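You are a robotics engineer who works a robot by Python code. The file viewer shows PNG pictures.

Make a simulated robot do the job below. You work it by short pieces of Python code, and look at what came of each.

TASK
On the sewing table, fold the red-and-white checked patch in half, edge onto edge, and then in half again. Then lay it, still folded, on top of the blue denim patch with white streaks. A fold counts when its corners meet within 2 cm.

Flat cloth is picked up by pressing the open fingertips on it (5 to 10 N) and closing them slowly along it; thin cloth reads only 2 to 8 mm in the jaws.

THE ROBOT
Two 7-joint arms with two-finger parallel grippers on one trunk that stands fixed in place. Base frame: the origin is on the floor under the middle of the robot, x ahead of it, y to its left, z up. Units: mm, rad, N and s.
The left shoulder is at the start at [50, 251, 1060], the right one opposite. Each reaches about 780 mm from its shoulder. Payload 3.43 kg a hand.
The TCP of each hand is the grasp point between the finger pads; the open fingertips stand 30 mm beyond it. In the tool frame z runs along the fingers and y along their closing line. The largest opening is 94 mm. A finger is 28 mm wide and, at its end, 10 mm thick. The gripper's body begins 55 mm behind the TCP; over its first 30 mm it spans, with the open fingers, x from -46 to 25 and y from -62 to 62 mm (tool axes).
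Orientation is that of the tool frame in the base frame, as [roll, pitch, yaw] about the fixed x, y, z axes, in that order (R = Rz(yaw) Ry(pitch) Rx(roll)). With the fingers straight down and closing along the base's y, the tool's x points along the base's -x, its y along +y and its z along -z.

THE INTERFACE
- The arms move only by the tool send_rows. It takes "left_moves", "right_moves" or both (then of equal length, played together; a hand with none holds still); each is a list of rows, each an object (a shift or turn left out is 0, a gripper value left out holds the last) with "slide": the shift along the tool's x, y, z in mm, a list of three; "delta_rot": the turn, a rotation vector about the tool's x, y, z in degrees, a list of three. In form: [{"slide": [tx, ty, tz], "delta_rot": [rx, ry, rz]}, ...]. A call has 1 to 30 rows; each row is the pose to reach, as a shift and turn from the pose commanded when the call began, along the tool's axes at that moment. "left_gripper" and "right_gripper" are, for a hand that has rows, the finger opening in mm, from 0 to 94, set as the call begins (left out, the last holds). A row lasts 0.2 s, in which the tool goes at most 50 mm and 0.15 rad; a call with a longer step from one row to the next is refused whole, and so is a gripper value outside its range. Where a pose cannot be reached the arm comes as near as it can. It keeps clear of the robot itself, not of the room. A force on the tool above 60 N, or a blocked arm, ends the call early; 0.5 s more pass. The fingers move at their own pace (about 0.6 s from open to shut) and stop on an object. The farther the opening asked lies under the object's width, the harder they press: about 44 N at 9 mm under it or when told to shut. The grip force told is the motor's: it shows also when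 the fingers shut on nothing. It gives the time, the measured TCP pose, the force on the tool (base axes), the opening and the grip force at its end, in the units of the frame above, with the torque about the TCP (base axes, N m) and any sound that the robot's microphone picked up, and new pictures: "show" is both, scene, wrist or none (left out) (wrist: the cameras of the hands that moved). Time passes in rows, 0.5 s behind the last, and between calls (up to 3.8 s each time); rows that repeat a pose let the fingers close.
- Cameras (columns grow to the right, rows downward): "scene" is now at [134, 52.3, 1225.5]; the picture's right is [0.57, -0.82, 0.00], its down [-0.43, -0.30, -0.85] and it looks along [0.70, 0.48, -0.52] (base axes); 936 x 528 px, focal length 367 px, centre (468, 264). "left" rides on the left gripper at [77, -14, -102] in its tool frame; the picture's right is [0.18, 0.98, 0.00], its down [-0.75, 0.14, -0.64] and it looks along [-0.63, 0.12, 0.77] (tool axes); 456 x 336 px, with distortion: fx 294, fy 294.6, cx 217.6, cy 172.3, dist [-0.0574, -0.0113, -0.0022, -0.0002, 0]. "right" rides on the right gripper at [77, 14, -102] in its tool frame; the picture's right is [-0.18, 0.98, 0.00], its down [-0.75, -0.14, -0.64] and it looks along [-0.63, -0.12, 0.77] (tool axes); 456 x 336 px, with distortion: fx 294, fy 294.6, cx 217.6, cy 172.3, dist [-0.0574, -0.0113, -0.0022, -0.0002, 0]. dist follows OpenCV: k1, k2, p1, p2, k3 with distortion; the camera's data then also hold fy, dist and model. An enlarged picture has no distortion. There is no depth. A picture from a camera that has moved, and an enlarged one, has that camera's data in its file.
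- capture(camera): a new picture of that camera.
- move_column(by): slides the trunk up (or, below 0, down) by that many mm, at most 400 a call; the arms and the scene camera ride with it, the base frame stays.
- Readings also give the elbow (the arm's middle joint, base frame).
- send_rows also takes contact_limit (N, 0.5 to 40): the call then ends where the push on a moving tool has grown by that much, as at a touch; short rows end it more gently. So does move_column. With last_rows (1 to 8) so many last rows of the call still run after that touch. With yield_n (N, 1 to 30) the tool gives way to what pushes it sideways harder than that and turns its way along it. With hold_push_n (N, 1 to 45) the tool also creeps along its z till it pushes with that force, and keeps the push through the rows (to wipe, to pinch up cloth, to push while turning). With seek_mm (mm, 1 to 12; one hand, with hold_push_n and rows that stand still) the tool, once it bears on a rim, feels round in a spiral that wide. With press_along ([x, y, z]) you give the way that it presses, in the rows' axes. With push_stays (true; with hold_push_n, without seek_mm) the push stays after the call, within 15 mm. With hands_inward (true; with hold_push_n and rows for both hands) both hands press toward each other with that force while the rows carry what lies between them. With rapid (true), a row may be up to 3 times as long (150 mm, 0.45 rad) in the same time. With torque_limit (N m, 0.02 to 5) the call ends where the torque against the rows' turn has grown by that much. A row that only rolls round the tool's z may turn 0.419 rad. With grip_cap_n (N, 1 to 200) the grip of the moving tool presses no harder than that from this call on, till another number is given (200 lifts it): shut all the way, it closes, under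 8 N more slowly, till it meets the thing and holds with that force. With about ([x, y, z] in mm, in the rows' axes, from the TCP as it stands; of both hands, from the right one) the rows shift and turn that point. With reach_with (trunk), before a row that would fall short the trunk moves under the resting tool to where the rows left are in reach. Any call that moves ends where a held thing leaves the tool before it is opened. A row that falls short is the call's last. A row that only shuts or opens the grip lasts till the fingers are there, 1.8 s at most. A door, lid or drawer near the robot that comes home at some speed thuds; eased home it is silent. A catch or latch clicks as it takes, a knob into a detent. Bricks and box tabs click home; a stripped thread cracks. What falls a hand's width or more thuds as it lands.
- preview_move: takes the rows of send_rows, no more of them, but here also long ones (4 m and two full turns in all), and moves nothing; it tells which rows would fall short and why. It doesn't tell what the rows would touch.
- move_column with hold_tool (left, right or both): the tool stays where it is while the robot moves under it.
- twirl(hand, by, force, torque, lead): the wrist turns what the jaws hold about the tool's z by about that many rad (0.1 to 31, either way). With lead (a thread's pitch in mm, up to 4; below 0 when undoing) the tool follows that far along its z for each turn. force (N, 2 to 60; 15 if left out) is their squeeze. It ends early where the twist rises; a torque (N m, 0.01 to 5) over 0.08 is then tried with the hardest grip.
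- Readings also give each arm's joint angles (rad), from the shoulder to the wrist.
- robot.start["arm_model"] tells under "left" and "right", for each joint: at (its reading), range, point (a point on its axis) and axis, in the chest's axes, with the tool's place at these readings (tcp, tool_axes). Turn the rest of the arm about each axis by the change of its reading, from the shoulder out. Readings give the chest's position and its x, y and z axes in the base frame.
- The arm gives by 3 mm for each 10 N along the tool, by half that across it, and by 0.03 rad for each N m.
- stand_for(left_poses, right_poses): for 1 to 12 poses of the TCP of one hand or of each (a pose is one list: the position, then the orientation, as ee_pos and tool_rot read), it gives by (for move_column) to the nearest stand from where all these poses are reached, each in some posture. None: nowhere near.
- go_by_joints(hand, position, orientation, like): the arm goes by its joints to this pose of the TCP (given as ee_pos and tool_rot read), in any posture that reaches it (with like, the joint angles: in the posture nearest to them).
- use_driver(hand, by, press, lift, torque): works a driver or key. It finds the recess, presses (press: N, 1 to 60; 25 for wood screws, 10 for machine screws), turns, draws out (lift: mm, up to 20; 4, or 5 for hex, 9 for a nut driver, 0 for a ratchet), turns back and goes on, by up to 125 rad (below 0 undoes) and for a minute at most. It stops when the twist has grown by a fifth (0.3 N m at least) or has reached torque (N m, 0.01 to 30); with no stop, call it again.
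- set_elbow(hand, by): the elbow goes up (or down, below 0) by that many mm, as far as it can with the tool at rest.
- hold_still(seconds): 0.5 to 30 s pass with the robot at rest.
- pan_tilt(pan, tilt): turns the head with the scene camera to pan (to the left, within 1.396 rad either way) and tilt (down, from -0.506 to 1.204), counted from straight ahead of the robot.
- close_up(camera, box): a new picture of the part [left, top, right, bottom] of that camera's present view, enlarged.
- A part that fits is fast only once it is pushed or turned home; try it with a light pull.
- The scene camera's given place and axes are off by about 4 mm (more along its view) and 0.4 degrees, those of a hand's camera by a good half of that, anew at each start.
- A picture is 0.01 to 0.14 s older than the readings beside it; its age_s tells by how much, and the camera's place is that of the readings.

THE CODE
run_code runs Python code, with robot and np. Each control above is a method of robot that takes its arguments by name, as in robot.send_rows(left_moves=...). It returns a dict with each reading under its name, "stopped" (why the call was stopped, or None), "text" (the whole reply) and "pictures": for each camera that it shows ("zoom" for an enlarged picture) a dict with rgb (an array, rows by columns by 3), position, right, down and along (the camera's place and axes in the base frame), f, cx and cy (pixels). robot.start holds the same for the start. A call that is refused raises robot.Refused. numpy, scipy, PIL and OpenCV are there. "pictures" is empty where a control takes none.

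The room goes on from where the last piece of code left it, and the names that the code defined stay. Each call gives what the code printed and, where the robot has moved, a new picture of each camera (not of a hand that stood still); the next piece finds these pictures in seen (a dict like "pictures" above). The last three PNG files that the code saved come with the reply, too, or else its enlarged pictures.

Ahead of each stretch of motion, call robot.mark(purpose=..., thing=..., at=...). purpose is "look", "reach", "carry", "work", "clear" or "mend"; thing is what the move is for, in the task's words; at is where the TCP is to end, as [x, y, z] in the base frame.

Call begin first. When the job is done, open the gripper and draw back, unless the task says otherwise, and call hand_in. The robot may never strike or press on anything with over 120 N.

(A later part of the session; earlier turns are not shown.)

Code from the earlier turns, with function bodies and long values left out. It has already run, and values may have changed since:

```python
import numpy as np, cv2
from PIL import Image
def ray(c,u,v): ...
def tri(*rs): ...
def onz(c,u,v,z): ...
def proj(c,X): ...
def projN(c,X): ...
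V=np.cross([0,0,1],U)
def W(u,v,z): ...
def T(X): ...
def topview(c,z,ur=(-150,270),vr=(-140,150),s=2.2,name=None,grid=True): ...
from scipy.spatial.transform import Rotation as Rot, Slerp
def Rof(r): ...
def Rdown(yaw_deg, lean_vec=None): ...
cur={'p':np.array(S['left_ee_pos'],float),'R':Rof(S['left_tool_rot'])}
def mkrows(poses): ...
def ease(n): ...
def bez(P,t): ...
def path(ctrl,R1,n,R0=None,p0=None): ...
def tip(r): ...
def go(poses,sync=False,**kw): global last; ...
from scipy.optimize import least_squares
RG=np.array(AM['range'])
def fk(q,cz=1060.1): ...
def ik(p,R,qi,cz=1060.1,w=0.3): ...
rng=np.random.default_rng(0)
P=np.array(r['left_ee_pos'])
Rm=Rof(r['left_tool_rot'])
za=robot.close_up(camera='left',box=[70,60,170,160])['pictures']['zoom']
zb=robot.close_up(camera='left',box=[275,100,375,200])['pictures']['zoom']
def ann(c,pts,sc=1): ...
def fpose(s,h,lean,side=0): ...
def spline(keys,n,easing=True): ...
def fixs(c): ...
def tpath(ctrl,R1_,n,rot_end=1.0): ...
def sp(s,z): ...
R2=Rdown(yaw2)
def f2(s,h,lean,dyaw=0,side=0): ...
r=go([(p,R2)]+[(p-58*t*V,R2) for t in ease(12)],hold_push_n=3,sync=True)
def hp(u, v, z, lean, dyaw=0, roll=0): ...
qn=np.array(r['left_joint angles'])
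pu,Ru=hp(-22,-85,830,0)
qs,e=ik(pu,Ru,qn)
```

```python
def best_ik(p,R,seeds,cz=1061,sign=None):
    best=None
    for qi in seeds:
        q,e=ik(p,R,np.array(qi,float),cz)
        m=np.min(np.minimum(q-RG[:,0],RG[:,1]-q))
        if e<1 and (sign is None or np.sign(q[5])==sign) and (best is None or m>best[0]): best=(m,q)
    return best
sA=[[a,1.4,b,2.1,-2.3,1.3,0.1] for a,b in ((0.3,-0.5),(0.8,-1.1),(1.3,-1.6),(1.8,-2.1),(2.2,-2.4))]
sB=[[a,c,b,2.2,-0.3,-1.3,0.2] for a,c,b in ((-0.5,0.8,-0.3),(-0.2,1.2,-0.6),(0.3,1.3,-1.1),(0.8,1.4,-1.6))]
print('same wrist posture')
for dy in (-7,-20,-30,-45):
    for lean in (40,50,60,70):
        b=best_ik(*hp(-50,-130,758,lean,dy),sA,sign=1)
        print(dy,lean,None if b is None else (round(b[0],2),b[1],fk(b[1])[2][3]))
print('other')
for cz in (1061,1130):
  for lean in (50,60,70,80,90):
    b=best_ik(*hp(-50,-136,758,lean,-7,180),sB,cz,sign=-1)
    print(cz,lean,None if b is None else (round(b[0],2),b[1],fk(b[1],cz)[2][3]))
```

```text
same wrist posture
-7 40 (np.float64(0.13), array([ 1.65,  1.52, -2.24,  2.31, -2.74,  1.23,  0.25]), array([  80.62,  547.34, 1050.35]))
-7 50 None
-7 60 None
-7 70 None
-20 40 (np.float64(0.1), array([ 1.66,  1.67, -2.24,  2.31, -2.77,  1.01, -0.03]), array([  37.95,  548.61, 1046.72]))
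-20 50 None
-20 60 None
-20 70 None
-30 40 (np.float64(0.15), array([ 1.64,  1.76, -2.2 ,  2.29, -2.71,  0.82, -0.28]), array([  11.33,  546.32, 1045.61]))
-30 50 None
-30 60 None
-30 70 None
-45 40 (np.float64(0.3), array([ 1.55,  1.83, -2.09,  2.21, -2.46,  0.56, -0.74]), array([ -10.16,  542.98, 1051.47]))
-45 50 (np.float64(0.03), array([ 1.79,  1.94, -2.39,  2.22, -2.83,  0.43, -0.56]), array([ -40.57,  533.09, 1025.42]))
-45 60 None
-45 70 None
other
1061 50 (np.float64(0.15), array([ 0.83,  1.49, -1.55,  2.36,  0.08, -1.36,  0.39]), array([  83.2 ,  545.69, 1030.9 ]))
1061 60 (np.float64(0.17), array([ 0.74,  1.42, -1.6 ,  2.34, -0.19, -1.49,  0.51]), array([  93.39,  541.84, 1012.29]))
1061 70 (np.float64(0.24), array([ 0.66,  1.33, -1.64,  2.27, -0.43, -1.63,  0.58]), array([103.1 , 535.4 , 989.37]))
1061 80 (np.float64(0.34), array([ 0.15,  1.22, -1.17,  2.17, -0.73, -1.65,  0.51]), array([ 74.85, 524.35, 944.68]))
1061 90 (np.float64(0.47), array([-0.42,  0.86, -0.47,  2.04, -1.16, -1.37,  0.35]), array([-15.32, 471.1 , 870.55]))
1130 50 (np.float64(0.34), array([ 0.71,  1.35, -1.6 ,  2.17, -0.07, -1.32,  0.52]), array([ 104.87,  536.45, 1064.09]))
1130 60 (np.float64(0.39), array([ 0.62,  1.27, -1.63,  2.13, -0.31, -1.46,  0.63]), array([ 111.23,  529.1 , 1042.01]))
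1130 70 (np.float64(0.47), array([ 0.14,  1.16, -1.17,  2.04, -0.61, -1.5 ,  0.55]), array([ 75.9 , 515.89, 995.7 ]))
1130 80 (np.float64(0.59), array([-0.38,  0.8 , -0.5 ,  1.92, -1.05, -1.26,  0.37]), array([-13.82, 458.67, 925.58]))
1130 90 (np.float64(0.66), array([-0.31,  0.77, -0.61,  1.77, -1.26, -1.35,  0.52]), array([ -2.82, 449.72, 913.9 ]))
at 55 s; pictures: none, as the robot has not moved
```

```python
def hq(u,v,z,lean,dyaw=0): return hp(u,v,z,lean,dyaw,180)
pl,Rl=hq(-48,-165,790,76,-7)
for seed in ([0.5,1.3,-1.45,2.25,-0.55,-1.65,0.55],[0.15,1.25,-1.1,2.2,-0.7,-1.6,0.5]):
    ql,e=ik(pl,Rl,np.array(seed));print('target',ql,e)
    pu,Ru=hp(-25,-95,800,5);qs,e=ik(pu,Ru,qn)
    for t in np.linspace(0,1,11):
        a,b,pts=fk(qs+(ql-qs)*t);d=a-pu;L=(pl-pu)/np.linalg.norm(pl-pu)
        print(round(t,1),a,'tipT',T(a+b[:,2]*30),'dev',round(np.linalg.norm(d-(d@L)*L)),'elbow',pts[3],'wrist',pts[5])
q=ql
for k in [(-48,-136,756,80,-7),(-45,-111,754,80,-7),(-45,-95,800,60,-7),(-45,-50,820,35,-7),(-45,0,800,5,-7),(-45,15,770,-15,-7),(-35,-10,755,0,0),(-35,-111,756,80,0),(60,-90,820,70,-10),(178,-30,800,60,-15),(178,-30,765,55,-15)]:
    q,e=ik(*hq(*k),q);print(k,q,round(e,1),fk(q)[2][3])
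```

```text
target [ 0.46  1.3  -1.49  2.38 -0.6  -1.79  0.5 ] 0.0001210886169239377
0.0 [412.83 449.46 829.89] tipT [-25. -95. 800.] dev 0 elbow [ 129.5   535.83 1023.2 ] wrist [ 400.97  437.9  1019.16]
0.1 [431.54 382.92 807.26] tipT [  44.24 -130.33  778.54] dev 69 elbow [ 127.87  535.48 1017.41] wrist [390.69 419.59 989.16]
0.2 [441.72 320.   802.15] tipT [ 104.03 -169.41  777.09] dev 128 elbow [ 125.8   535.12 1011.7 ] wrist [376.7  401.84 960.82]
0.3 [447.37 270.25 811.22] tipT [ 149.73 -201.24  791.73] dev 173 elbow [ 123.3   534.77 1006.1 ] wrist [359.29 384.74 934.65]
0.4 [451.74 240.34 827.7 ] tipT [ 178.4  -217.79  814.52] dev 203 elbow [ 120.38  534.43 1000.65] wrist [338.82 368.36 911.13]
0.5 [455.4  233.02 843.24] tipT [ 188.22 -216.36  835.74] dev 213 elbow [117.05 534.08 995.37] wrist [315.72 352.77 890.66]
0.6 [455.68 247.04 850.59] tipT [ 178.   -200.3   846.95] dev 201 elbow [113.32 533.75 990.3 ] wrist [290.48 338.04 873.6 ]
0.7 [447.33 277.75 846.09] tipT [ 147.26 -177.73  843.86] dev 170 elbow [109.21 533.41 985.47] wrist [263.64 324.22 860.19]
0.8 [424.62 318.44 831.06] tipT [  96.86 -158.93  827.97] dev 122 elbow [104.72 533.08 980.91] wrist [235.76 311.37 850.62]
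0.9 [383.85 361.75 811.72] tipT [  29.81 -152.98  806.46] dev 63 elbow [ 99.89 532.76 976.66] wrist [207.43 299.53 844.96]
1.0 [325.52 400.96 797.26] tipT [ -48. -165.  790.] dev 0 elbow [ 94.74 532.44 972.72] wrist [179.25 288.74 843.21]
target [ 0.12  1.28 -1.11  2.38 -0.65 -1.73  0.41] 0.00014549986650227846
0.0 [412.83 449.46 829.89] tipT [-25. -95. 800.] dev 0 elbow [ 129.5   535.83 1023.2 ] wrist [ 400.97  437.9  1019.16]
0.1 [431.1  383.12 806.45] tipT [  43.8  -130.53  777.73] dev 69 elbow [ 127.1   535.32 1015.05] wrist [390.32 419.97 988.33]
0.2 [441.1  320.42 800.95] tipT [ 103.35 -169.57  775.93] dev 128 elbow [ 123.87  534.8  1007.04] wrist [375.95 402.54 959.42]
0.3 [446.68 270.81 810.14] tipT [ 148.93 -201.34  790.75] dev 173 elbow [119.82 534.27 999.25] wrist [358.19 385.66 932.94]
0.4 [450.9  240.94 827.32] tipT [ 177.5  -217.95  814.37] dev 202 elbow [114.95 533.73 991.78] wrist [337.45 369.41 909.33]
0.5 [454.34 233.65 844.14] tipT [ 187.14 -216.68  837.05] dev 212 elbow [109.3  533.19 984.69] wrist [314.2  353.86 888.96]
0.6 [454.46 247.71 853.12] tipT [ 176.74 -200.7   850.11] dev 201 elbow [102.9  532.63 978.09] wrist [288.95 339.08 872.13]
0.7 [446.24 278.51 850.06] tipT [ 146.   -177.96  848.63] dev 170 elbow [ 95.78 532.06 972.04] wrist [262.26 325.12 859.06]
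0.8 [424.01 319.22 835.56] tipT [  95.92 -158.75  833.29] dev 121 elbow [ 88.   531.48 966.62] wrist [234.69 312.04 849.87]
0.9 [383.84 362.31 815.04] tipT [  29.45 -152.51  810.37] dev 62 elbow [ 79.61 530.9  961.91] wrist [206.83 299.9  844.6 ]
1.0 [325.52 400.96 797.26] tipT [ -48. -165.  790.] dev 0 elbow [ 70.68 530.3  957.96] wrist [179.25 288.74 843.21]
(-48, -136, 756, 80, -7) [ 0.12  1.21 -1.13  2.17 -0.73 -1.65  0.5 ] 0.0 [ 73.02 522.89 940.03]
(-45, -111, 754, 80, -7) [ 0.16  1.22 -1.11  2.11 -0.69 -1.57  0.51] 0.0 [ 77.08 524.12 943.75]
(-45, -95, 800, 60, -7) [ 0.32  1.49 -0.94  2.33 -0.02 -1.37  0.33] 0.0 [  73.14  546.27 1026.27]
(-45, -50, 820, 35, -7) [ 0.54  1.52 -0.73  2.06  0.85 -1.24 -0.24] 0.0 [  77.16  547.38 1043.34]
(-45, 0, 800, 5, -7) [ 0.89  1.13 -0.71  1.32  1.19 -1.65 -0.88] 0.0 [166.81 514.44 984.38]
(-45, 15, 770, -15, -7) [ 1.25  0.75 -0.85  0.41  1.09 -1.8  -1.33] 0.0 [ 269.1   443.76 1000.54]
(-35, -10, 755, 0, 0) [ 0.87  1.05 -0.76  1.21  1.2  -1.62 -0.78] 0.0 [180.21 502.91 968.66]
(-35, -111, 756, 80, 0) [ 0.34  1.13 -1.24  2.08 -0.59 -1.73  0.47] 0.0 [104.1  511.88 926.46]
(60, -90, 820, 70, -10) [ 0.6   1.1  -1.11  2.18 -0.22 -1.56  0.13] 0.0 [141.47 508.65 941.52]
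(178, -30, 800, 60, -15) [ 0.84  0.79 -1.08  1.7   0.05 -1.34 -0.14] 0.0 [221.74 449.72 919.5 ]
(178, -30, 765, 55, -15) [ 0.82  0.76 -1.08  1.63  0.11 -1.29 -0.15] 0.0 [222.58 444.16 912.92]
at 55 s; pictures: none, as the robot has not moved
```

```python
p=cur['p'].copy()
r=go([(p-2*V,R2),(p-5*V,R2),(p-6*V,R2),(p-6*V,R2)]+[(p-6*V+[0,0,h]-V*d,R2) for h,d in ((5,0),(18,1),(38,4),(56,8),(64,10))])
Zp=robot.close_up(camera='scene',box=[325,290,425,385])['pictures']['zoom']
Lp=robot.capture(camera='left')['pictures']['left']
Zlp=robot.close_up(camera='left',box=[140,0,360,160])['pictures']['zoom']
pl,Rl=hq(-48,-162,790,78,-7)
ql,e=ik(pl,Rl,np.array([0.3,1.27,-1.3,2.3,-0.65,-1.72,0.47]));print(ql,e)
robot.mark(purpose='reach',thing='near end of the folded red-and-white checked patch',at=hq(-48,-128,755,80,-7)[0].tolist())
try:
    r=robot.go_by_joints(hand='left',position=pl.tolist(),orientation=Rot.from_matrix(Rl).as_euler('xyz').tolist(),like=ql.tolist())
    print(r['text']);cur['p']=np.array(r['left_ee_pos'],float);cur['R']=Rl
except robot.Refused as ex: print('refused',ex)
Image.fromarray(cv2.resize(Zlp['rgb'],None,fx=2,fy=2,interpolation=cv2.INTER_CUBIC)).save('b.png')
Z=robot.close_up(camera='scene',box=[325,290,425,385])['pictures']['zoom'];Image.fromarray(Z['rgb']).save('a.png')
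topview(Lp,753,ur=(-120,80),vr=(-160,80),s=3,name='t1.png');
```

```text
stopped None t 57.4 tcp [417.9 450.2 846.6] tipT [-22.09 -93.52 816.6 ] F [-0.4, 0.3, -1.0] Tq [0.02, 0.03, -0.01] gap 35.5 gf 0.1 q [1.07, 1.285, -1.045, 1.681, -1.702, 1.63, -0.422] elbow [142.1, 528.5, 1020.1] chest [0.3, -0.1, 1061.1]
[ 0.28  1.28 -1.31  2.35 -0.66 -1.77  0.46] 3.719941842667763e-05
time: 62.4
left_ee_pos: [327.3, 403.0, 796.4]
left_tool_rot: [1.776, -0.003, 2.224]
left_force: [-0.1, 0.0, 0.3]
left_torque: [0.01, -0.02, -0.01]
left_finger_gap: 35.5
left_gripper_force: 0.0
left_joint angles: [0.264, 1.278, -1.292, 2.349, -0.674, -1.772, 0.457]
left_elbow: [81.8, 529.9, 962.1]
right_ee_pos: [403.3, 27.3, 1033.2]
right_tool_rot: [3.14, 0.0, 3.14]
right_force: [0.1, -0.3, -0.3]
right_torque: [-0.03, -0.02, 0.02]
right_finger_gap: 94.1
right_gripper_force: 0.0
right_joint angles: [1.677, -0.016, -1.145, 1.381, 1.599, -2.005, 1.424]
right_elbow: [345.6, -228.9, 1098.6]
trunk travel left (down, up): [-277.0, 155.0]
chest position: [0.3, -0.1, 1060.8]
chest axes: [[1.0, 0.0, 0.0001], [0.0, 1.0, 0.0], [-0.0001, 0.0, 1.0]]
head pan, tilt: [0.606, 0.55]
at 62 s; pictures: scene, left, b.png, a.png, t1.png
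```

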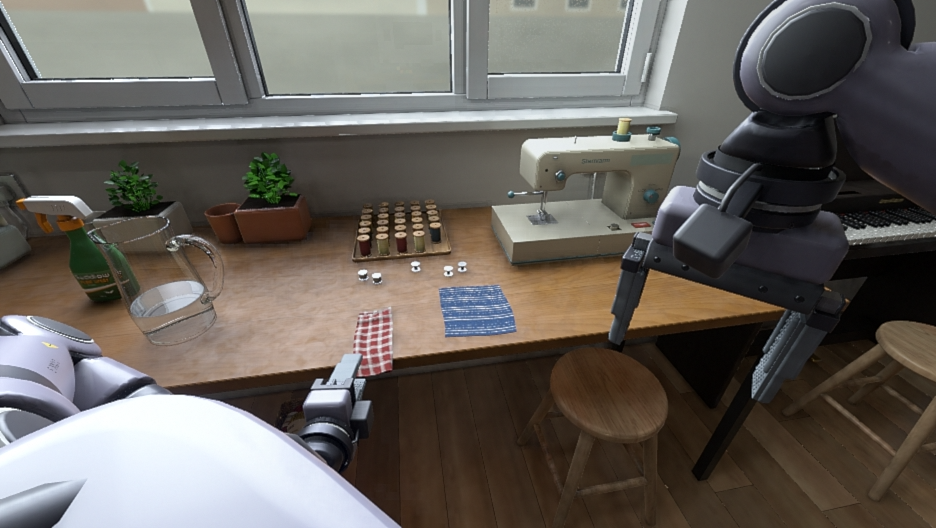

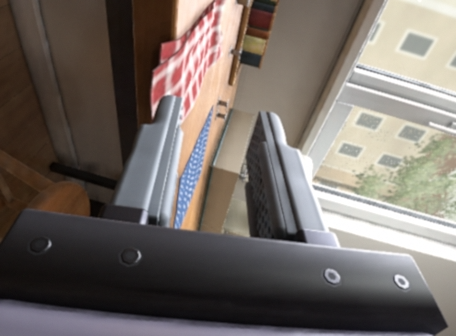

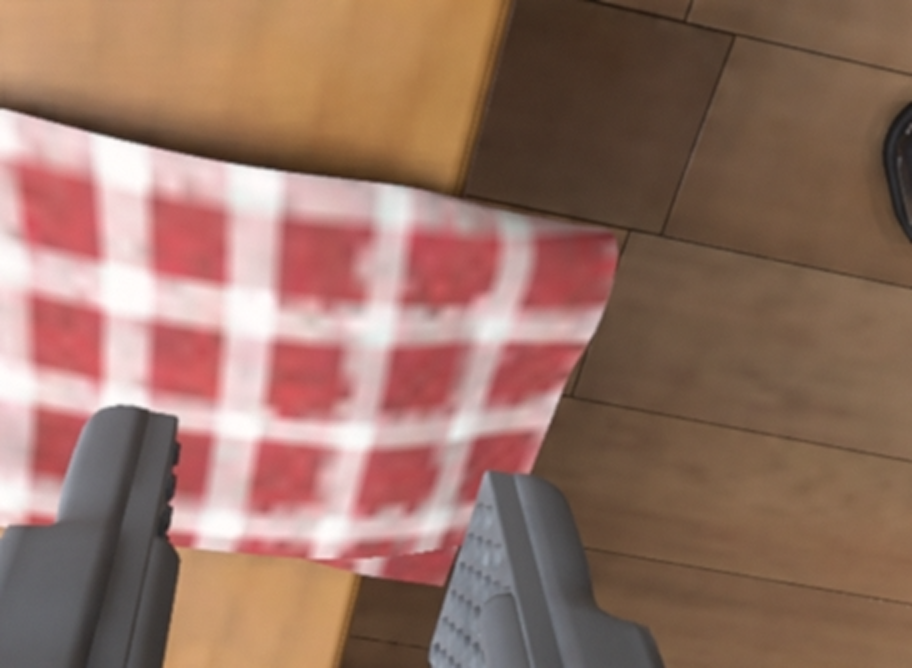

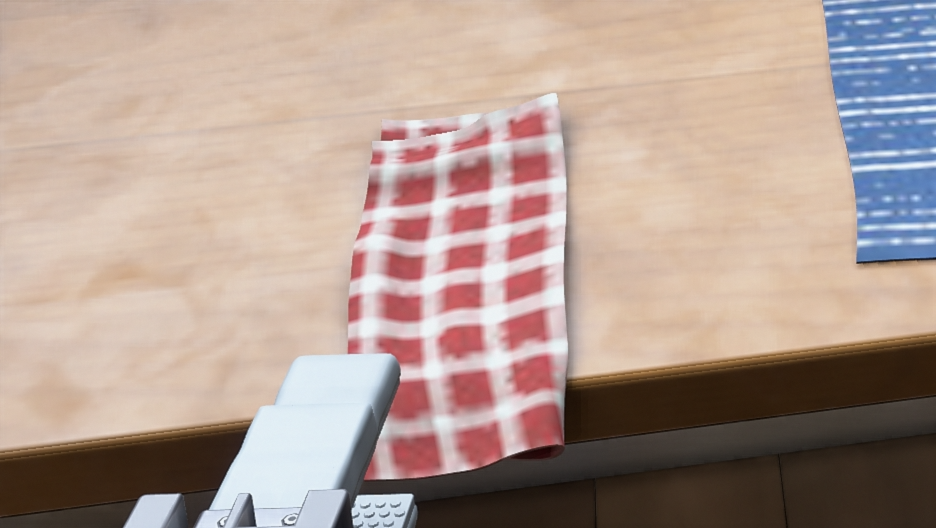

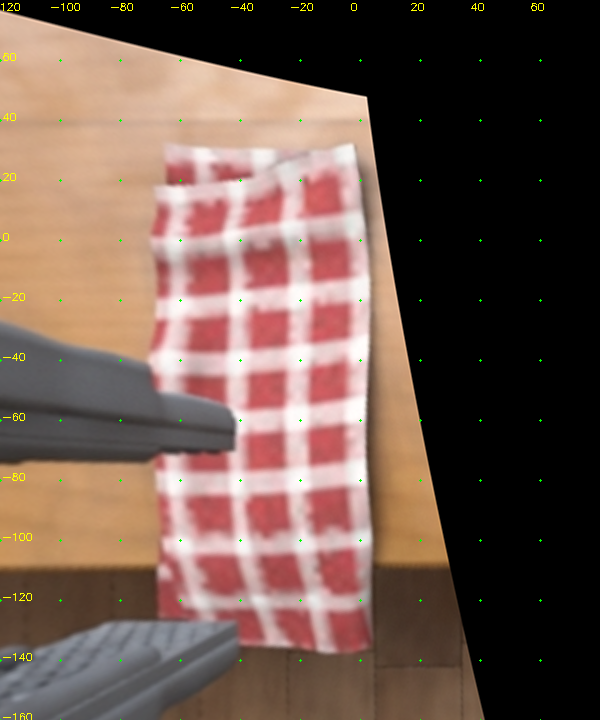

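```python
Zl=robot.close_up(camera='left',box=[115,0,255,130])['pictures']['zoom']
im=cv2.resize(Zl['rgb'],None,fx=2.5,fy=2.5,interpolation=cv2.INTER_CUBIC)
Image.fromarray(im).save('b.png')
Image.fromarray(cv2.resize(Zp['rgb'],None,fx=1.5,fy=1.5,interpolation=cv2.INTER_CUBIC)).save('a.png')
print(T(Zl['position']))
```

```text
[-139.57 -284.22  803.8 ]
at 62 s; pictures: b.png, a.png
```

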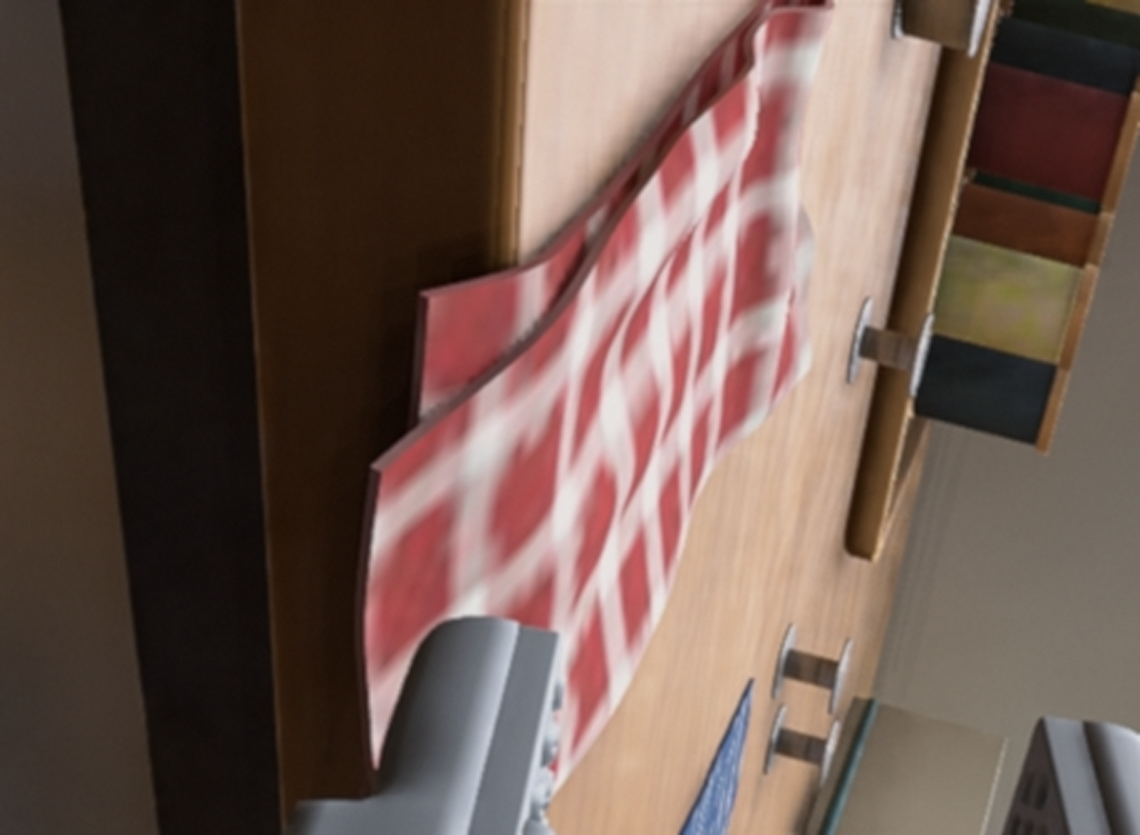

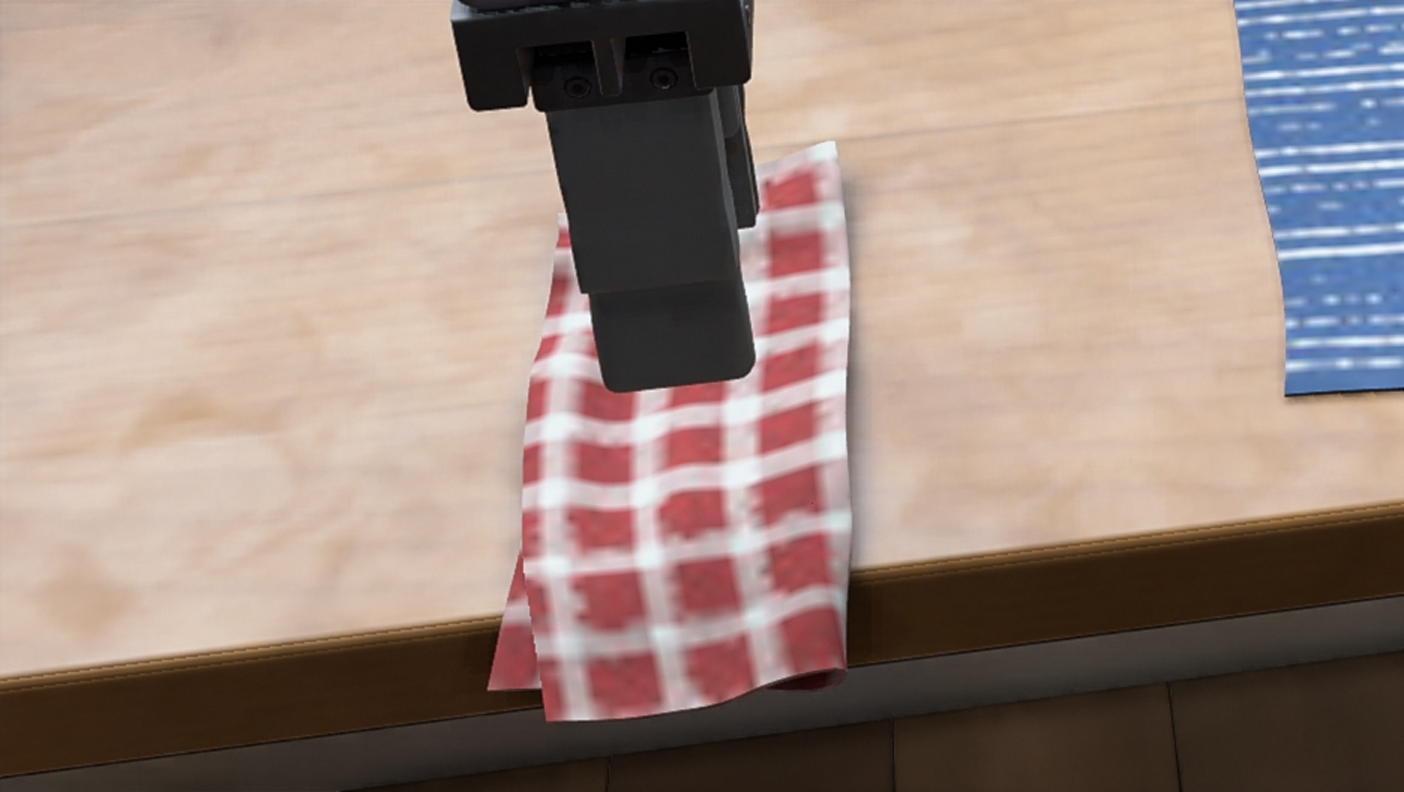

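```python
obs=[(za,(14,-47,30),(230,94)),(za,(-14,-47,30),(234,260)),(zb,(14,47,30),(196,73)),(zb,(-14,47,30),(132,214))]
def fixh(c,x=None):
    x=HX if x is None else x
    c=dict(c);B=np.array([c['right'],c['down'],c['along']]).T
    c['position']=c['position']+B@x[:3];Rr=Rot.from_rotvec(B@x[3:]).as_matrix()
    for k in ('right','down','along'): c[k]=Rr@c[k]
    return c
f=lambda x: np.r_[np.concatenate([(proj(fixh(c,x),P+Rm@np.array(X,float))-uv)/2 for c,X,uv in obs]),x[:3]/2.5,x[3:]/0.004]
s=least_squares(f,np.zeros(6));HX=s.x;print(HX[:3],np.degrees(HX[3:]),s.fun)
for n,rs in [('Tn',[ray(fixs(Zp),546/1.5,721/1.5),ray(fixh(Zl),374/2.5,468/2.5)]),
             ('Bn',[ray(fixs(Zp),488/1.5,689/1.5),ray(fixh(Zl),423/2.5,293/2.5)]),
             ('Bn hand-hand',[ray(fixh(Zlp),446/2,584/2),ray(fixh(Zl),423/2.5,293/2.5)]),
             ('Tf',[ray(fixs(Z),372,141),ray(fixh(Zl),826/2.5,8/2.5)]),
             ('crease near',[ray(fixs(Zp),846/1.5,672/1.5),ray(fixh(Zlp),617/2,235/2)])]:
    X,e=tri(*rs);print(n,T(X),np.round(e,1))
for z in (748,750):
    print('edge',z,T(onz(fixh(Zl),522/2.5,150/2.5,z)),T(onz(fixh(Zlp),490/2,80/2,z)),T(onz(fixh(Zlp),355/2,620/2,z)),T(onz(fixs(Zp),1000/1.5,548/1.5,z)))
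print('top near edge',[T(onz(fixh(Zlp),a/2,b/2,750)) for a,b in ((531,470),(560,400),(590,335),(612,280))])
```

```text
[ 1.26 -4.3   4.54] [ 0.01  0.   -0.03] [ 0.25 -0.7   0.72  0.94  0.26 -1.31 -1.29  1.09  0.5  -1.72  1.82  0.05  0.02 -0.11]
Tn [ -54.88 -134.71  747.62] [0.9 0.9]
Bn [ -66.95 -124.94  748.29] [0.9 0.9]
Bn hand-hand [ -66.42 -127.24  747.92] [0.9 0.9]
Tf [-60.96   7.1  759.95] [3.3 3.3]
crease near [   4.56 -135.19  752.08] [0.8 0.8]
edge 748 [-70.37 -99.62 748.  ] [  21.6  -110.14  748.  ] [ -77.45 -112.01  748.  ] [  34.97 -102.34  748.  ]
edge 750 [ -72.85 -106.02  750.  ] [  21.96 -109.8   750.  ] [ -76.07 -111.65  750.  ] [  35.09 -104.31  750.  ]
top near edge [array([ -37.39, -135.5 ,  750.  ]), array([ -23.49, -136.19,  750.  ]), array([ -11.46, -137.29,  750.  ]), array([  -2.06, -137.62,  750.  ])]
at 62 s; pictures: none, as the robot has not moved
```

```python
robot.mark(purpose='mend',thing='skewed top layer of the red-and-white checked patch',at=hq(-54,-129.5,748,88,-7)[0].tolist())
keys=[(-48,-162,790,78,-7),(-53,-153,760,85,-7),(-55,-142,749,88,-7),(-54,-129.7,748,88,-7)]
poses=[hq(*k) for k in spline(keys,10)]
print(robot.preview_move(left_moves=mkrows(poses))['text'])
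r=go(poses,left_gripper=22)
def look(box=[140,20,300,170],sbox=[325,300,425,390],g=0.8):
    global Zl,Z
    Zl=robot.close_up(camera='left',box=box)['pictures']['zoom']
    im=cv2.resize(Zl['rgb'],None,fx=2.2,fy=2.2,interpolation=cv2.INTER_CUBIC)
    Image.fromarray((255*(im/255.)**g).astype('u1')).save('b.png')
    Z=robot.close_up(camera='scene',box=sbox)['pictures']['zoom'];Image.fromarray(Z['rgb']).save('a.png')
look()
```

```text
every row is in reach
stopped None t 64.9 tcp [346.2 429.2 748.6] tipT [ -53.57 -129.59  747.57] F [-0.1, -0.7, -0.4] Tq [0.01, 0.01, 0.0] gap 23.6 gf 0.1 q [0.236, 1.159, -1.323, 2.023, -0.862, -1.724, 0.602] elbow [88.2, 514.9, 927.8] chest [0.3, -0.1, 1060.8]
at 65 s; pictures: scene, left, b.png, a.png
```

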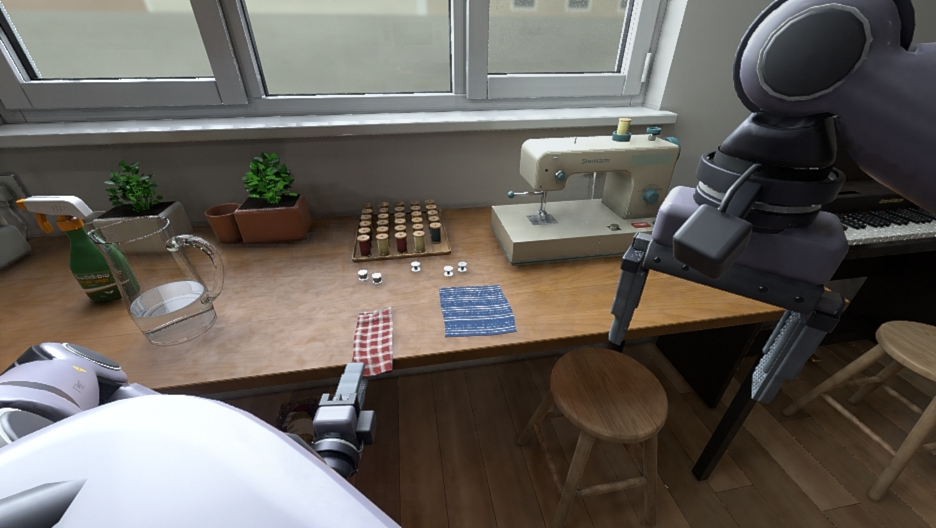

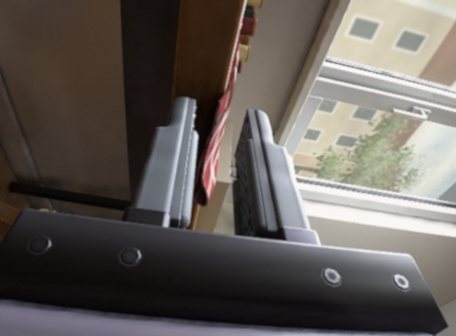

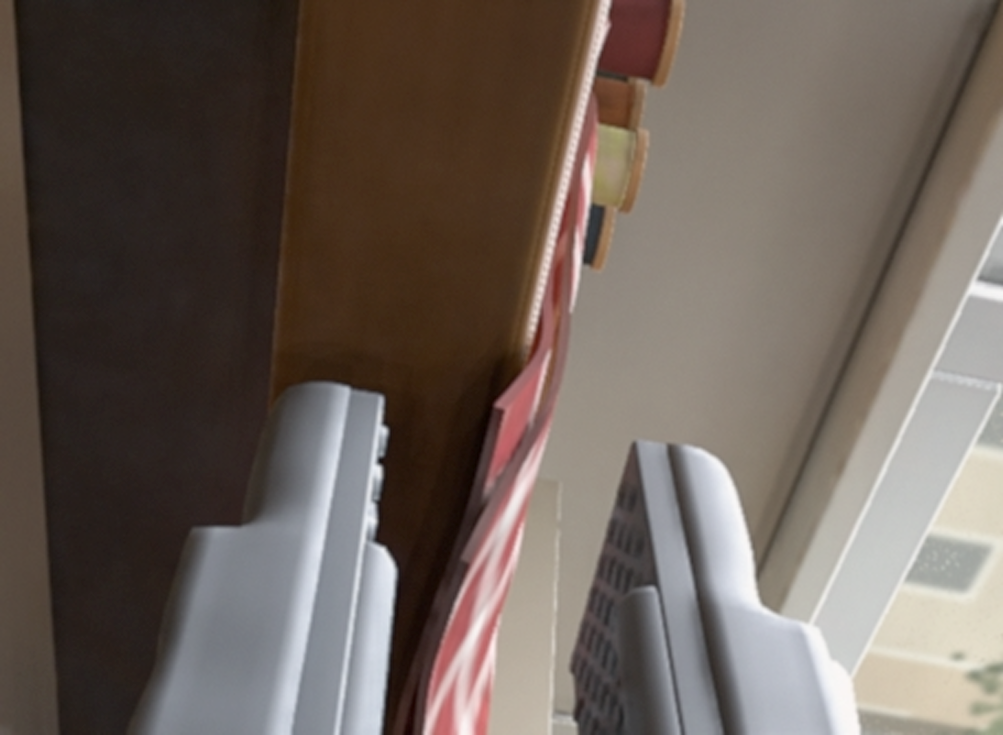

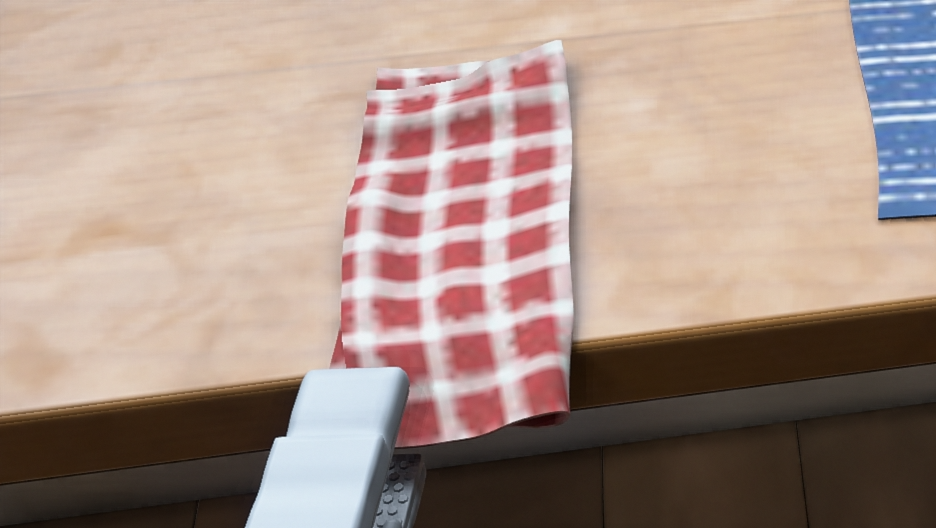

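```python
def intool(X): return Rof(r['left_tool_rot']).T@(X-np.array(r['left_ee_pos']))
for n,rs in [('Tn',[ray(fixs(Zp),546/1.5,721/1.5),ray(fixh(Zl),462/2.2,561/2.2)]),
             ('Bn',[ray(fixs(Zp),488/1.5,689/1.5),ray(fixh(Zl),497/2.2,404/2.2)]),
             ('Bn hh',[ray(fixh(Zlp),446/2,584/2),ray(fixh(Zl),497/2.2,404/2.2)])]:
    X,e=tri(*rs);print(n,T(X),np.round(e,1),intool(X))
Pp=np.array(r['left_ee_pos']);Rp=Rof(r['left_tool_rot'])
for X in [(14,-11.8,30),(14,11.8,30),(-14,11.8,30)]: print(proj(fixh(Zl),Pp+Rp@np.array(X))*2.2,proj(fixs(Z),Pp+Rp@np.array(X)))
```

```text
Tn [ -55.03 -133.68  746.64] [0.9 0.9] [ 0.96 -1.07 25.8 ]
Bn [ -67.19 -123.82  747.33] [0.8 0.8] [14.23 -0.09 34.08]
Bn hh [ -67.67 -127.61  746.28] [1.1 1.1] [14.24 -1.27 30.3 ]
[382.14 399.1 ] [323.54 467.72]
[622.42 440.07] [309.34 408.37]
[560.7  666.79] [409.73 404.85]
at 65 s; pictures: none, as the robot has not moved
```

```python
r=go([hq(-54,-130.7,748.5,88,-7)]*4+[hq(-54,-130.7,750,88,-7),hq(-54,-130.5,754,88,-7),hq(-54,-130,759,88,-7)],left_gripper=0,grip_cap_n=12)
look()
```

```text
stopped None t 66.8 tcp [346.2 430.2 760.2] tipT [ -54.28 -128.89  759.17] F [-0.6, -0.6, 0.2] Tq [0.01, 0.01, 0.01] gap 2.0 gf 16.2 q [0.237, 1.187, -1.314, 2.068, -0.852, -1.73, 0.585] elbow [84.5, 521.5, 937.1] chest [0.3, -0.1, 1060.8]
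at 67 s; pictures: scene, left, b.png, a.png
```

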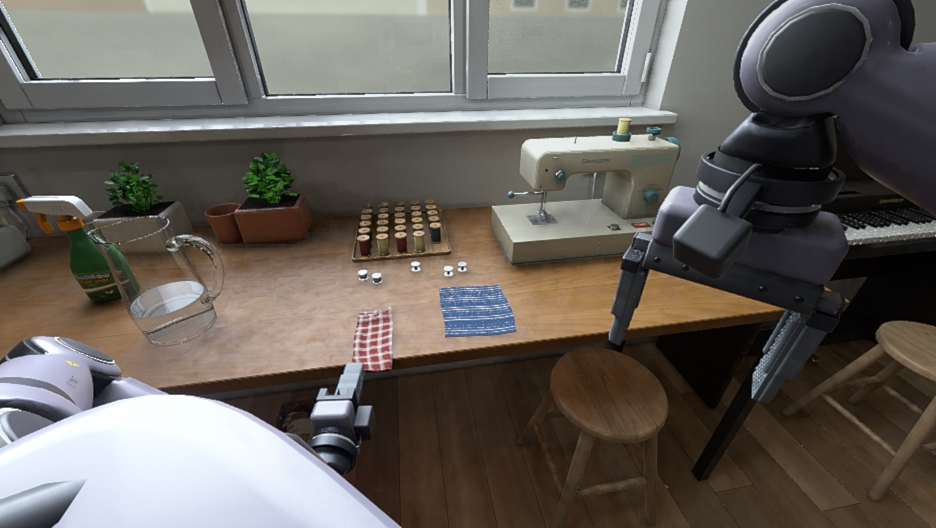

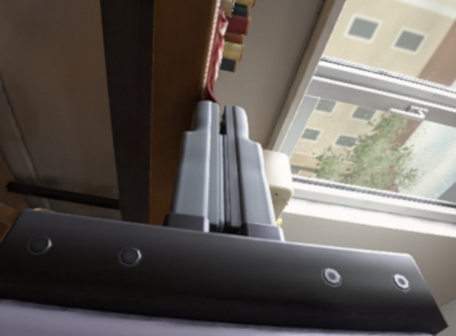

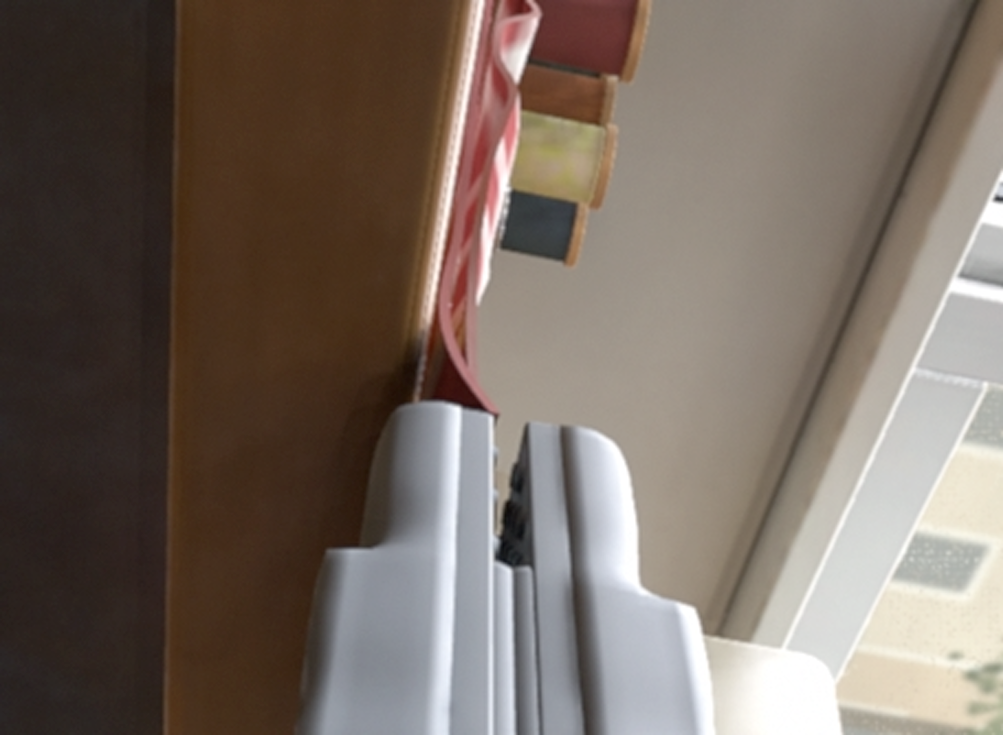

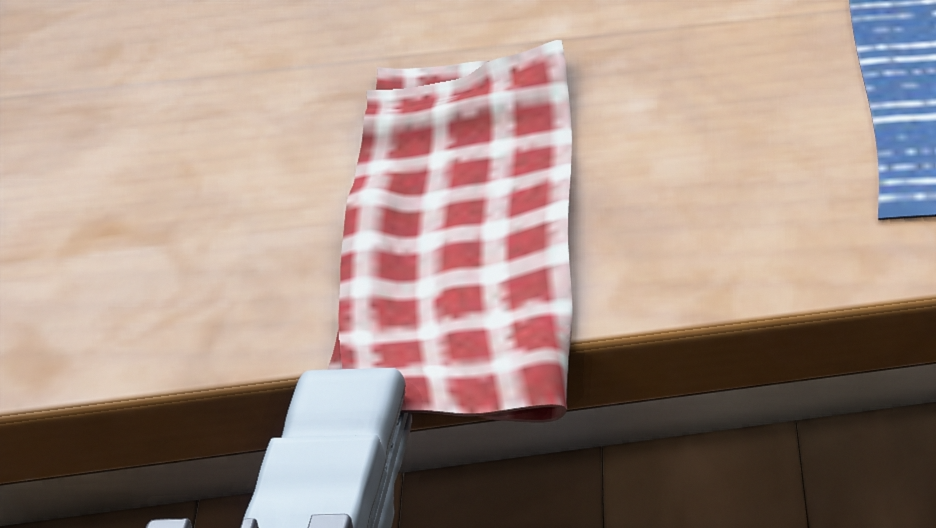

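```python
def hr(u,v,z,lean,dyaw=0,roll=0): return hp(u,v,z,lean,dyaw,180+roll)
r=go([hr(*k) for k in spline([(-54,-130,759,88,-7,0),(-53,-129,768,86,-7,10),(-53,-126,777,84,-8,20)],6)])
look()
```

```text
stopped None t 68.3 tcp [349.1 432.9 780.3] tipT [ -53.63 -125.16  777.14] F [0.6, 0.5, -0.1] Tq [-0.03, -0.02, 0.01] gap 2.0 gf 15.9 q [0.286, 1.276, -1.318, 2.176, -0.754, -1.681, 0.215] elbow [85.4, 531.2, 961.1] chest [0.3, -0.1, 1060.8]
at 68 s; pictures: scene, left, b.png, a.png
```

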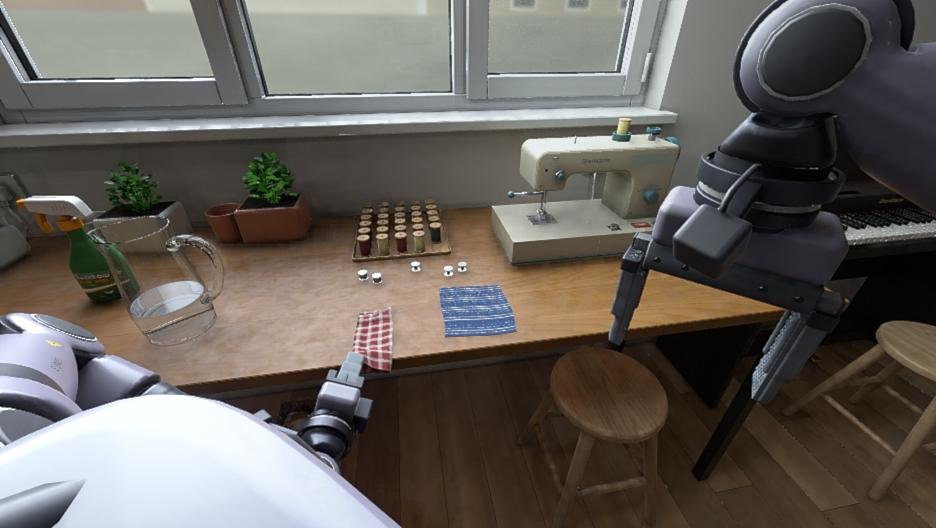

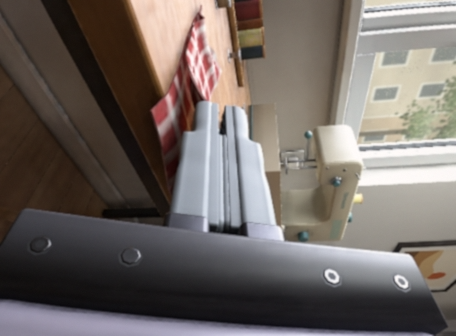

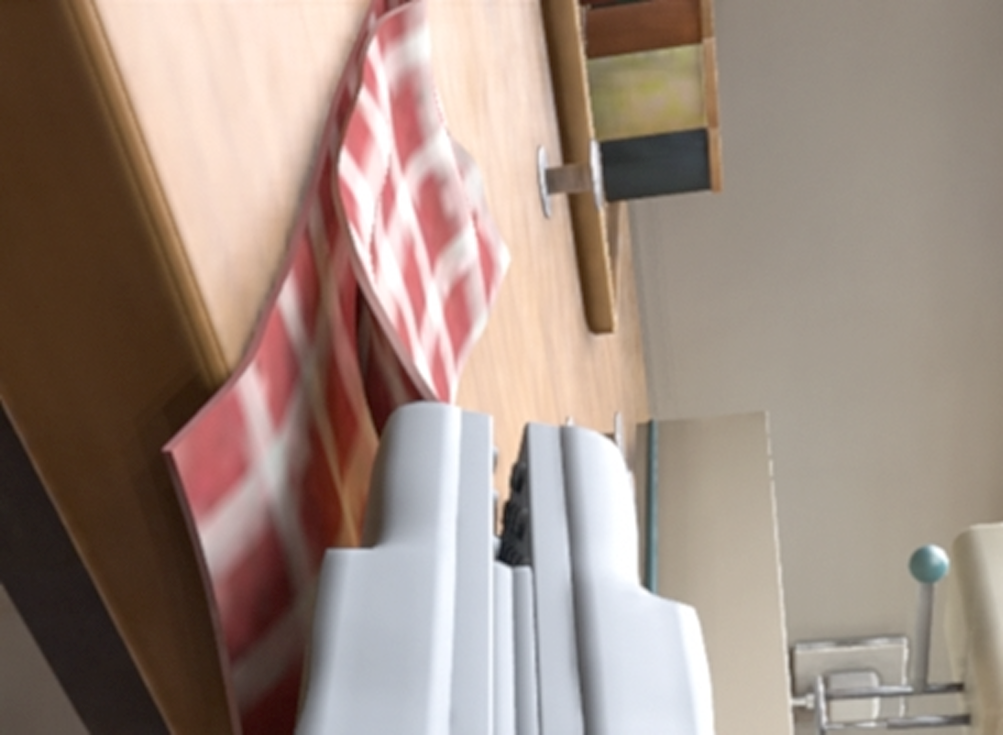

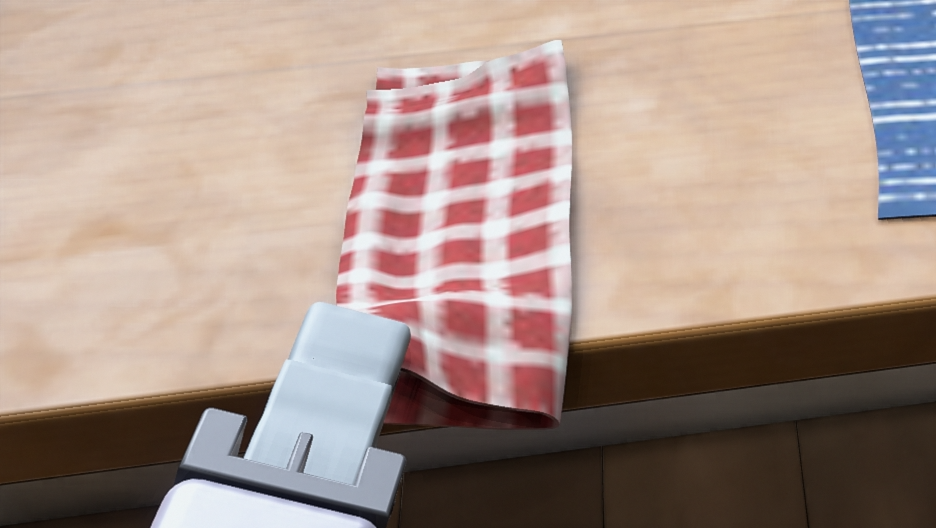

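```python
print('Bn',T(onz(fixh(Zl),167/2.2,449/2.2,748)),T(onz(fixh(Zl),167/2.2,449/2.2,746.5)))
r=go([hr(*k) for k in spline([(-53,-126,777,84,-8,20),(-58,-124,776,84,-10,20),(-63,-121,774,84,-12,18)],6)])
look(box=[130,0,310,200])
```

```text
Bn [ -66.47 -124.4   748.  ] [ -64.35 -121.39  746.5 ]
stopped None t 69.8 tcp [344.  443.9 776.3] tipT [ -62.93 -121.46  773.19] F [0.0, 0.1, 1.4] Tq [-0.04, 0.02, -0.03] gap 2.0 gf 16.1 q [0.257, 1.347, -1.337, 2.161, -0.808, -1.593, 0.33] elbow [76.2, 539.5, 981.8] chest [0.3, -0.1, 1060.8]
at 70 s; pictures: scene, left, b.png, a.png
```

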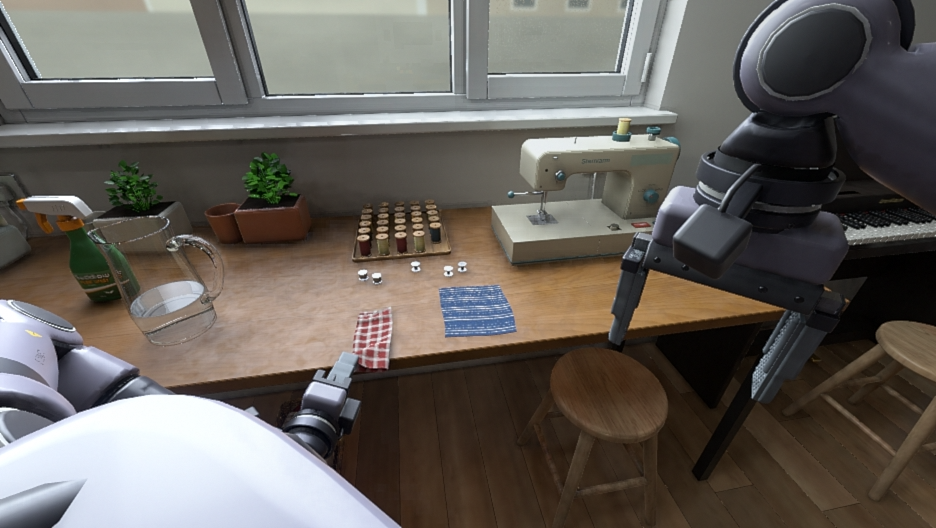

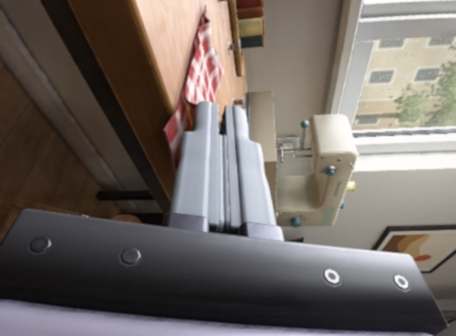

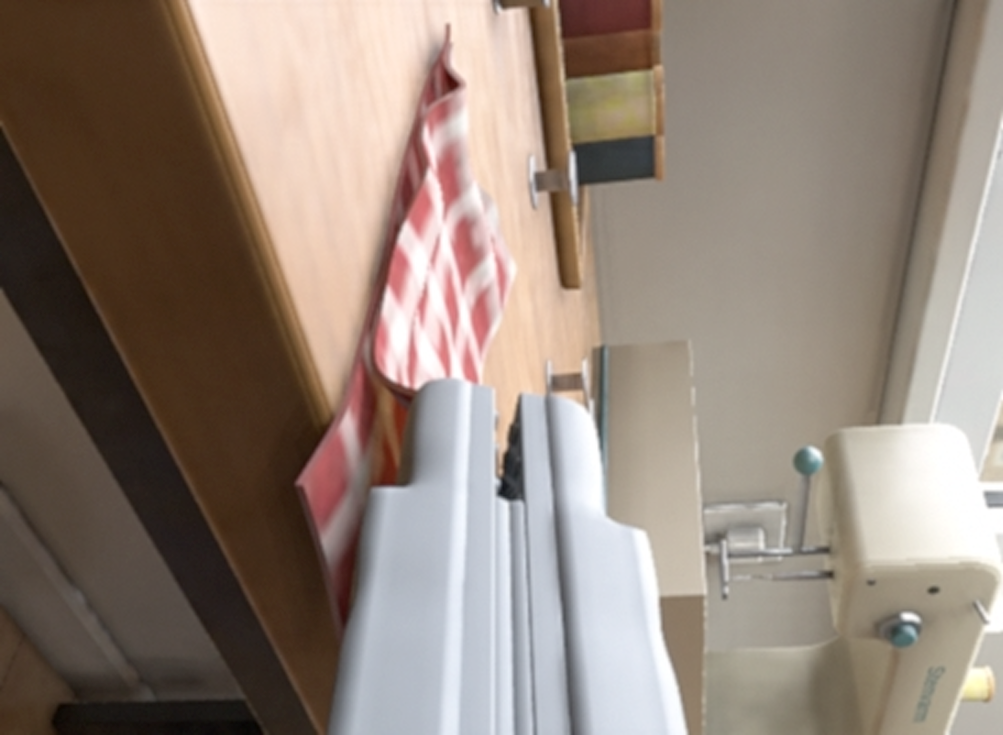

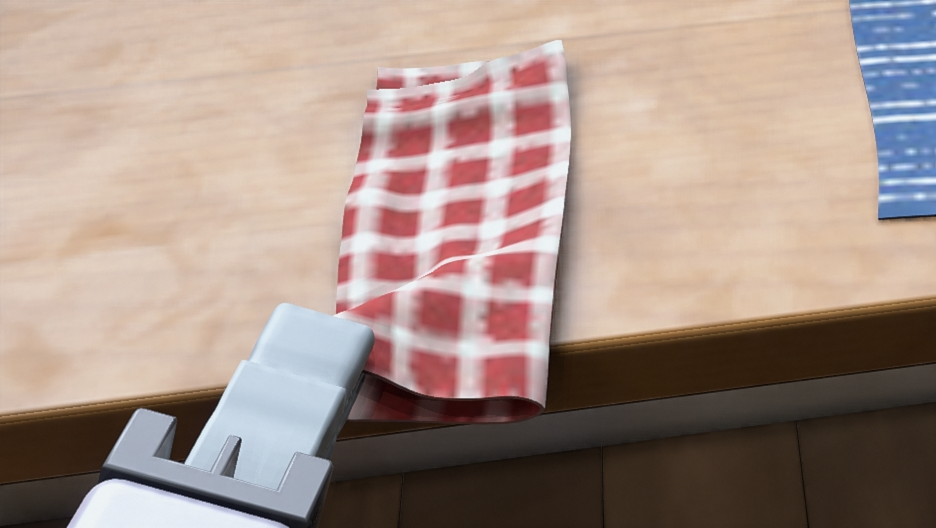

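```python
for z in (749,748,747,746): print('Bn',z,T(onz(fixh(Zl),296/2.2,486/2.2,z)))
print('left edge at table edge',T(onz(fixh(Zl),338/2.2,415/2.2,751)))
topview(fixs(Z),752,ur=(-120,80),vr=(-160,80),s=3,name='t2.png');
```

```text
Bn 749 [ -66.85 -124.51  749.  ]
Bn 748 [ -64.87 -122.45  748.  ]
Bn 747 [ -62.89 -120.39  747.  ]
Bn 746 [ -60.91 -118.34  746.  ]
left edge at table edge [ -63.39 -106.36  751.  ]
at 70 s; pictures: t2.png
```

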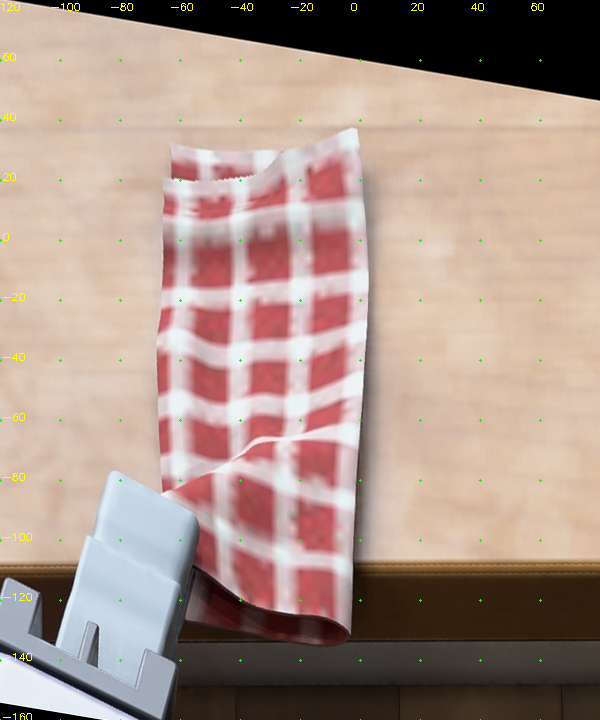

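```python
r=go([hr(*k) for k in spline([(-63,-121,774,84,-12,18),(-65,-122,768,86,-11,10),(-66,-123,761,88,-10,3)],5)])
look(box=[130,0,310,200])
```

```text
stopped None t 71.1 tcp [341.2 443.3 761. ] tipT [ -65.59 -123.51  760.01] F [0.3, -0.3, 0.4] Tq [0.02, 0.03, 0.01] gap 2.0 gf 15.8 q [0.215, 1.258, -1.321, 2.066, -0.881, -1.667, 0.599] elbow [77.7, 531.0, 952.2] chest [0.3, -0.1, 1060.8]
at 71 s; pictures: scene, left, b.png, a.png
```

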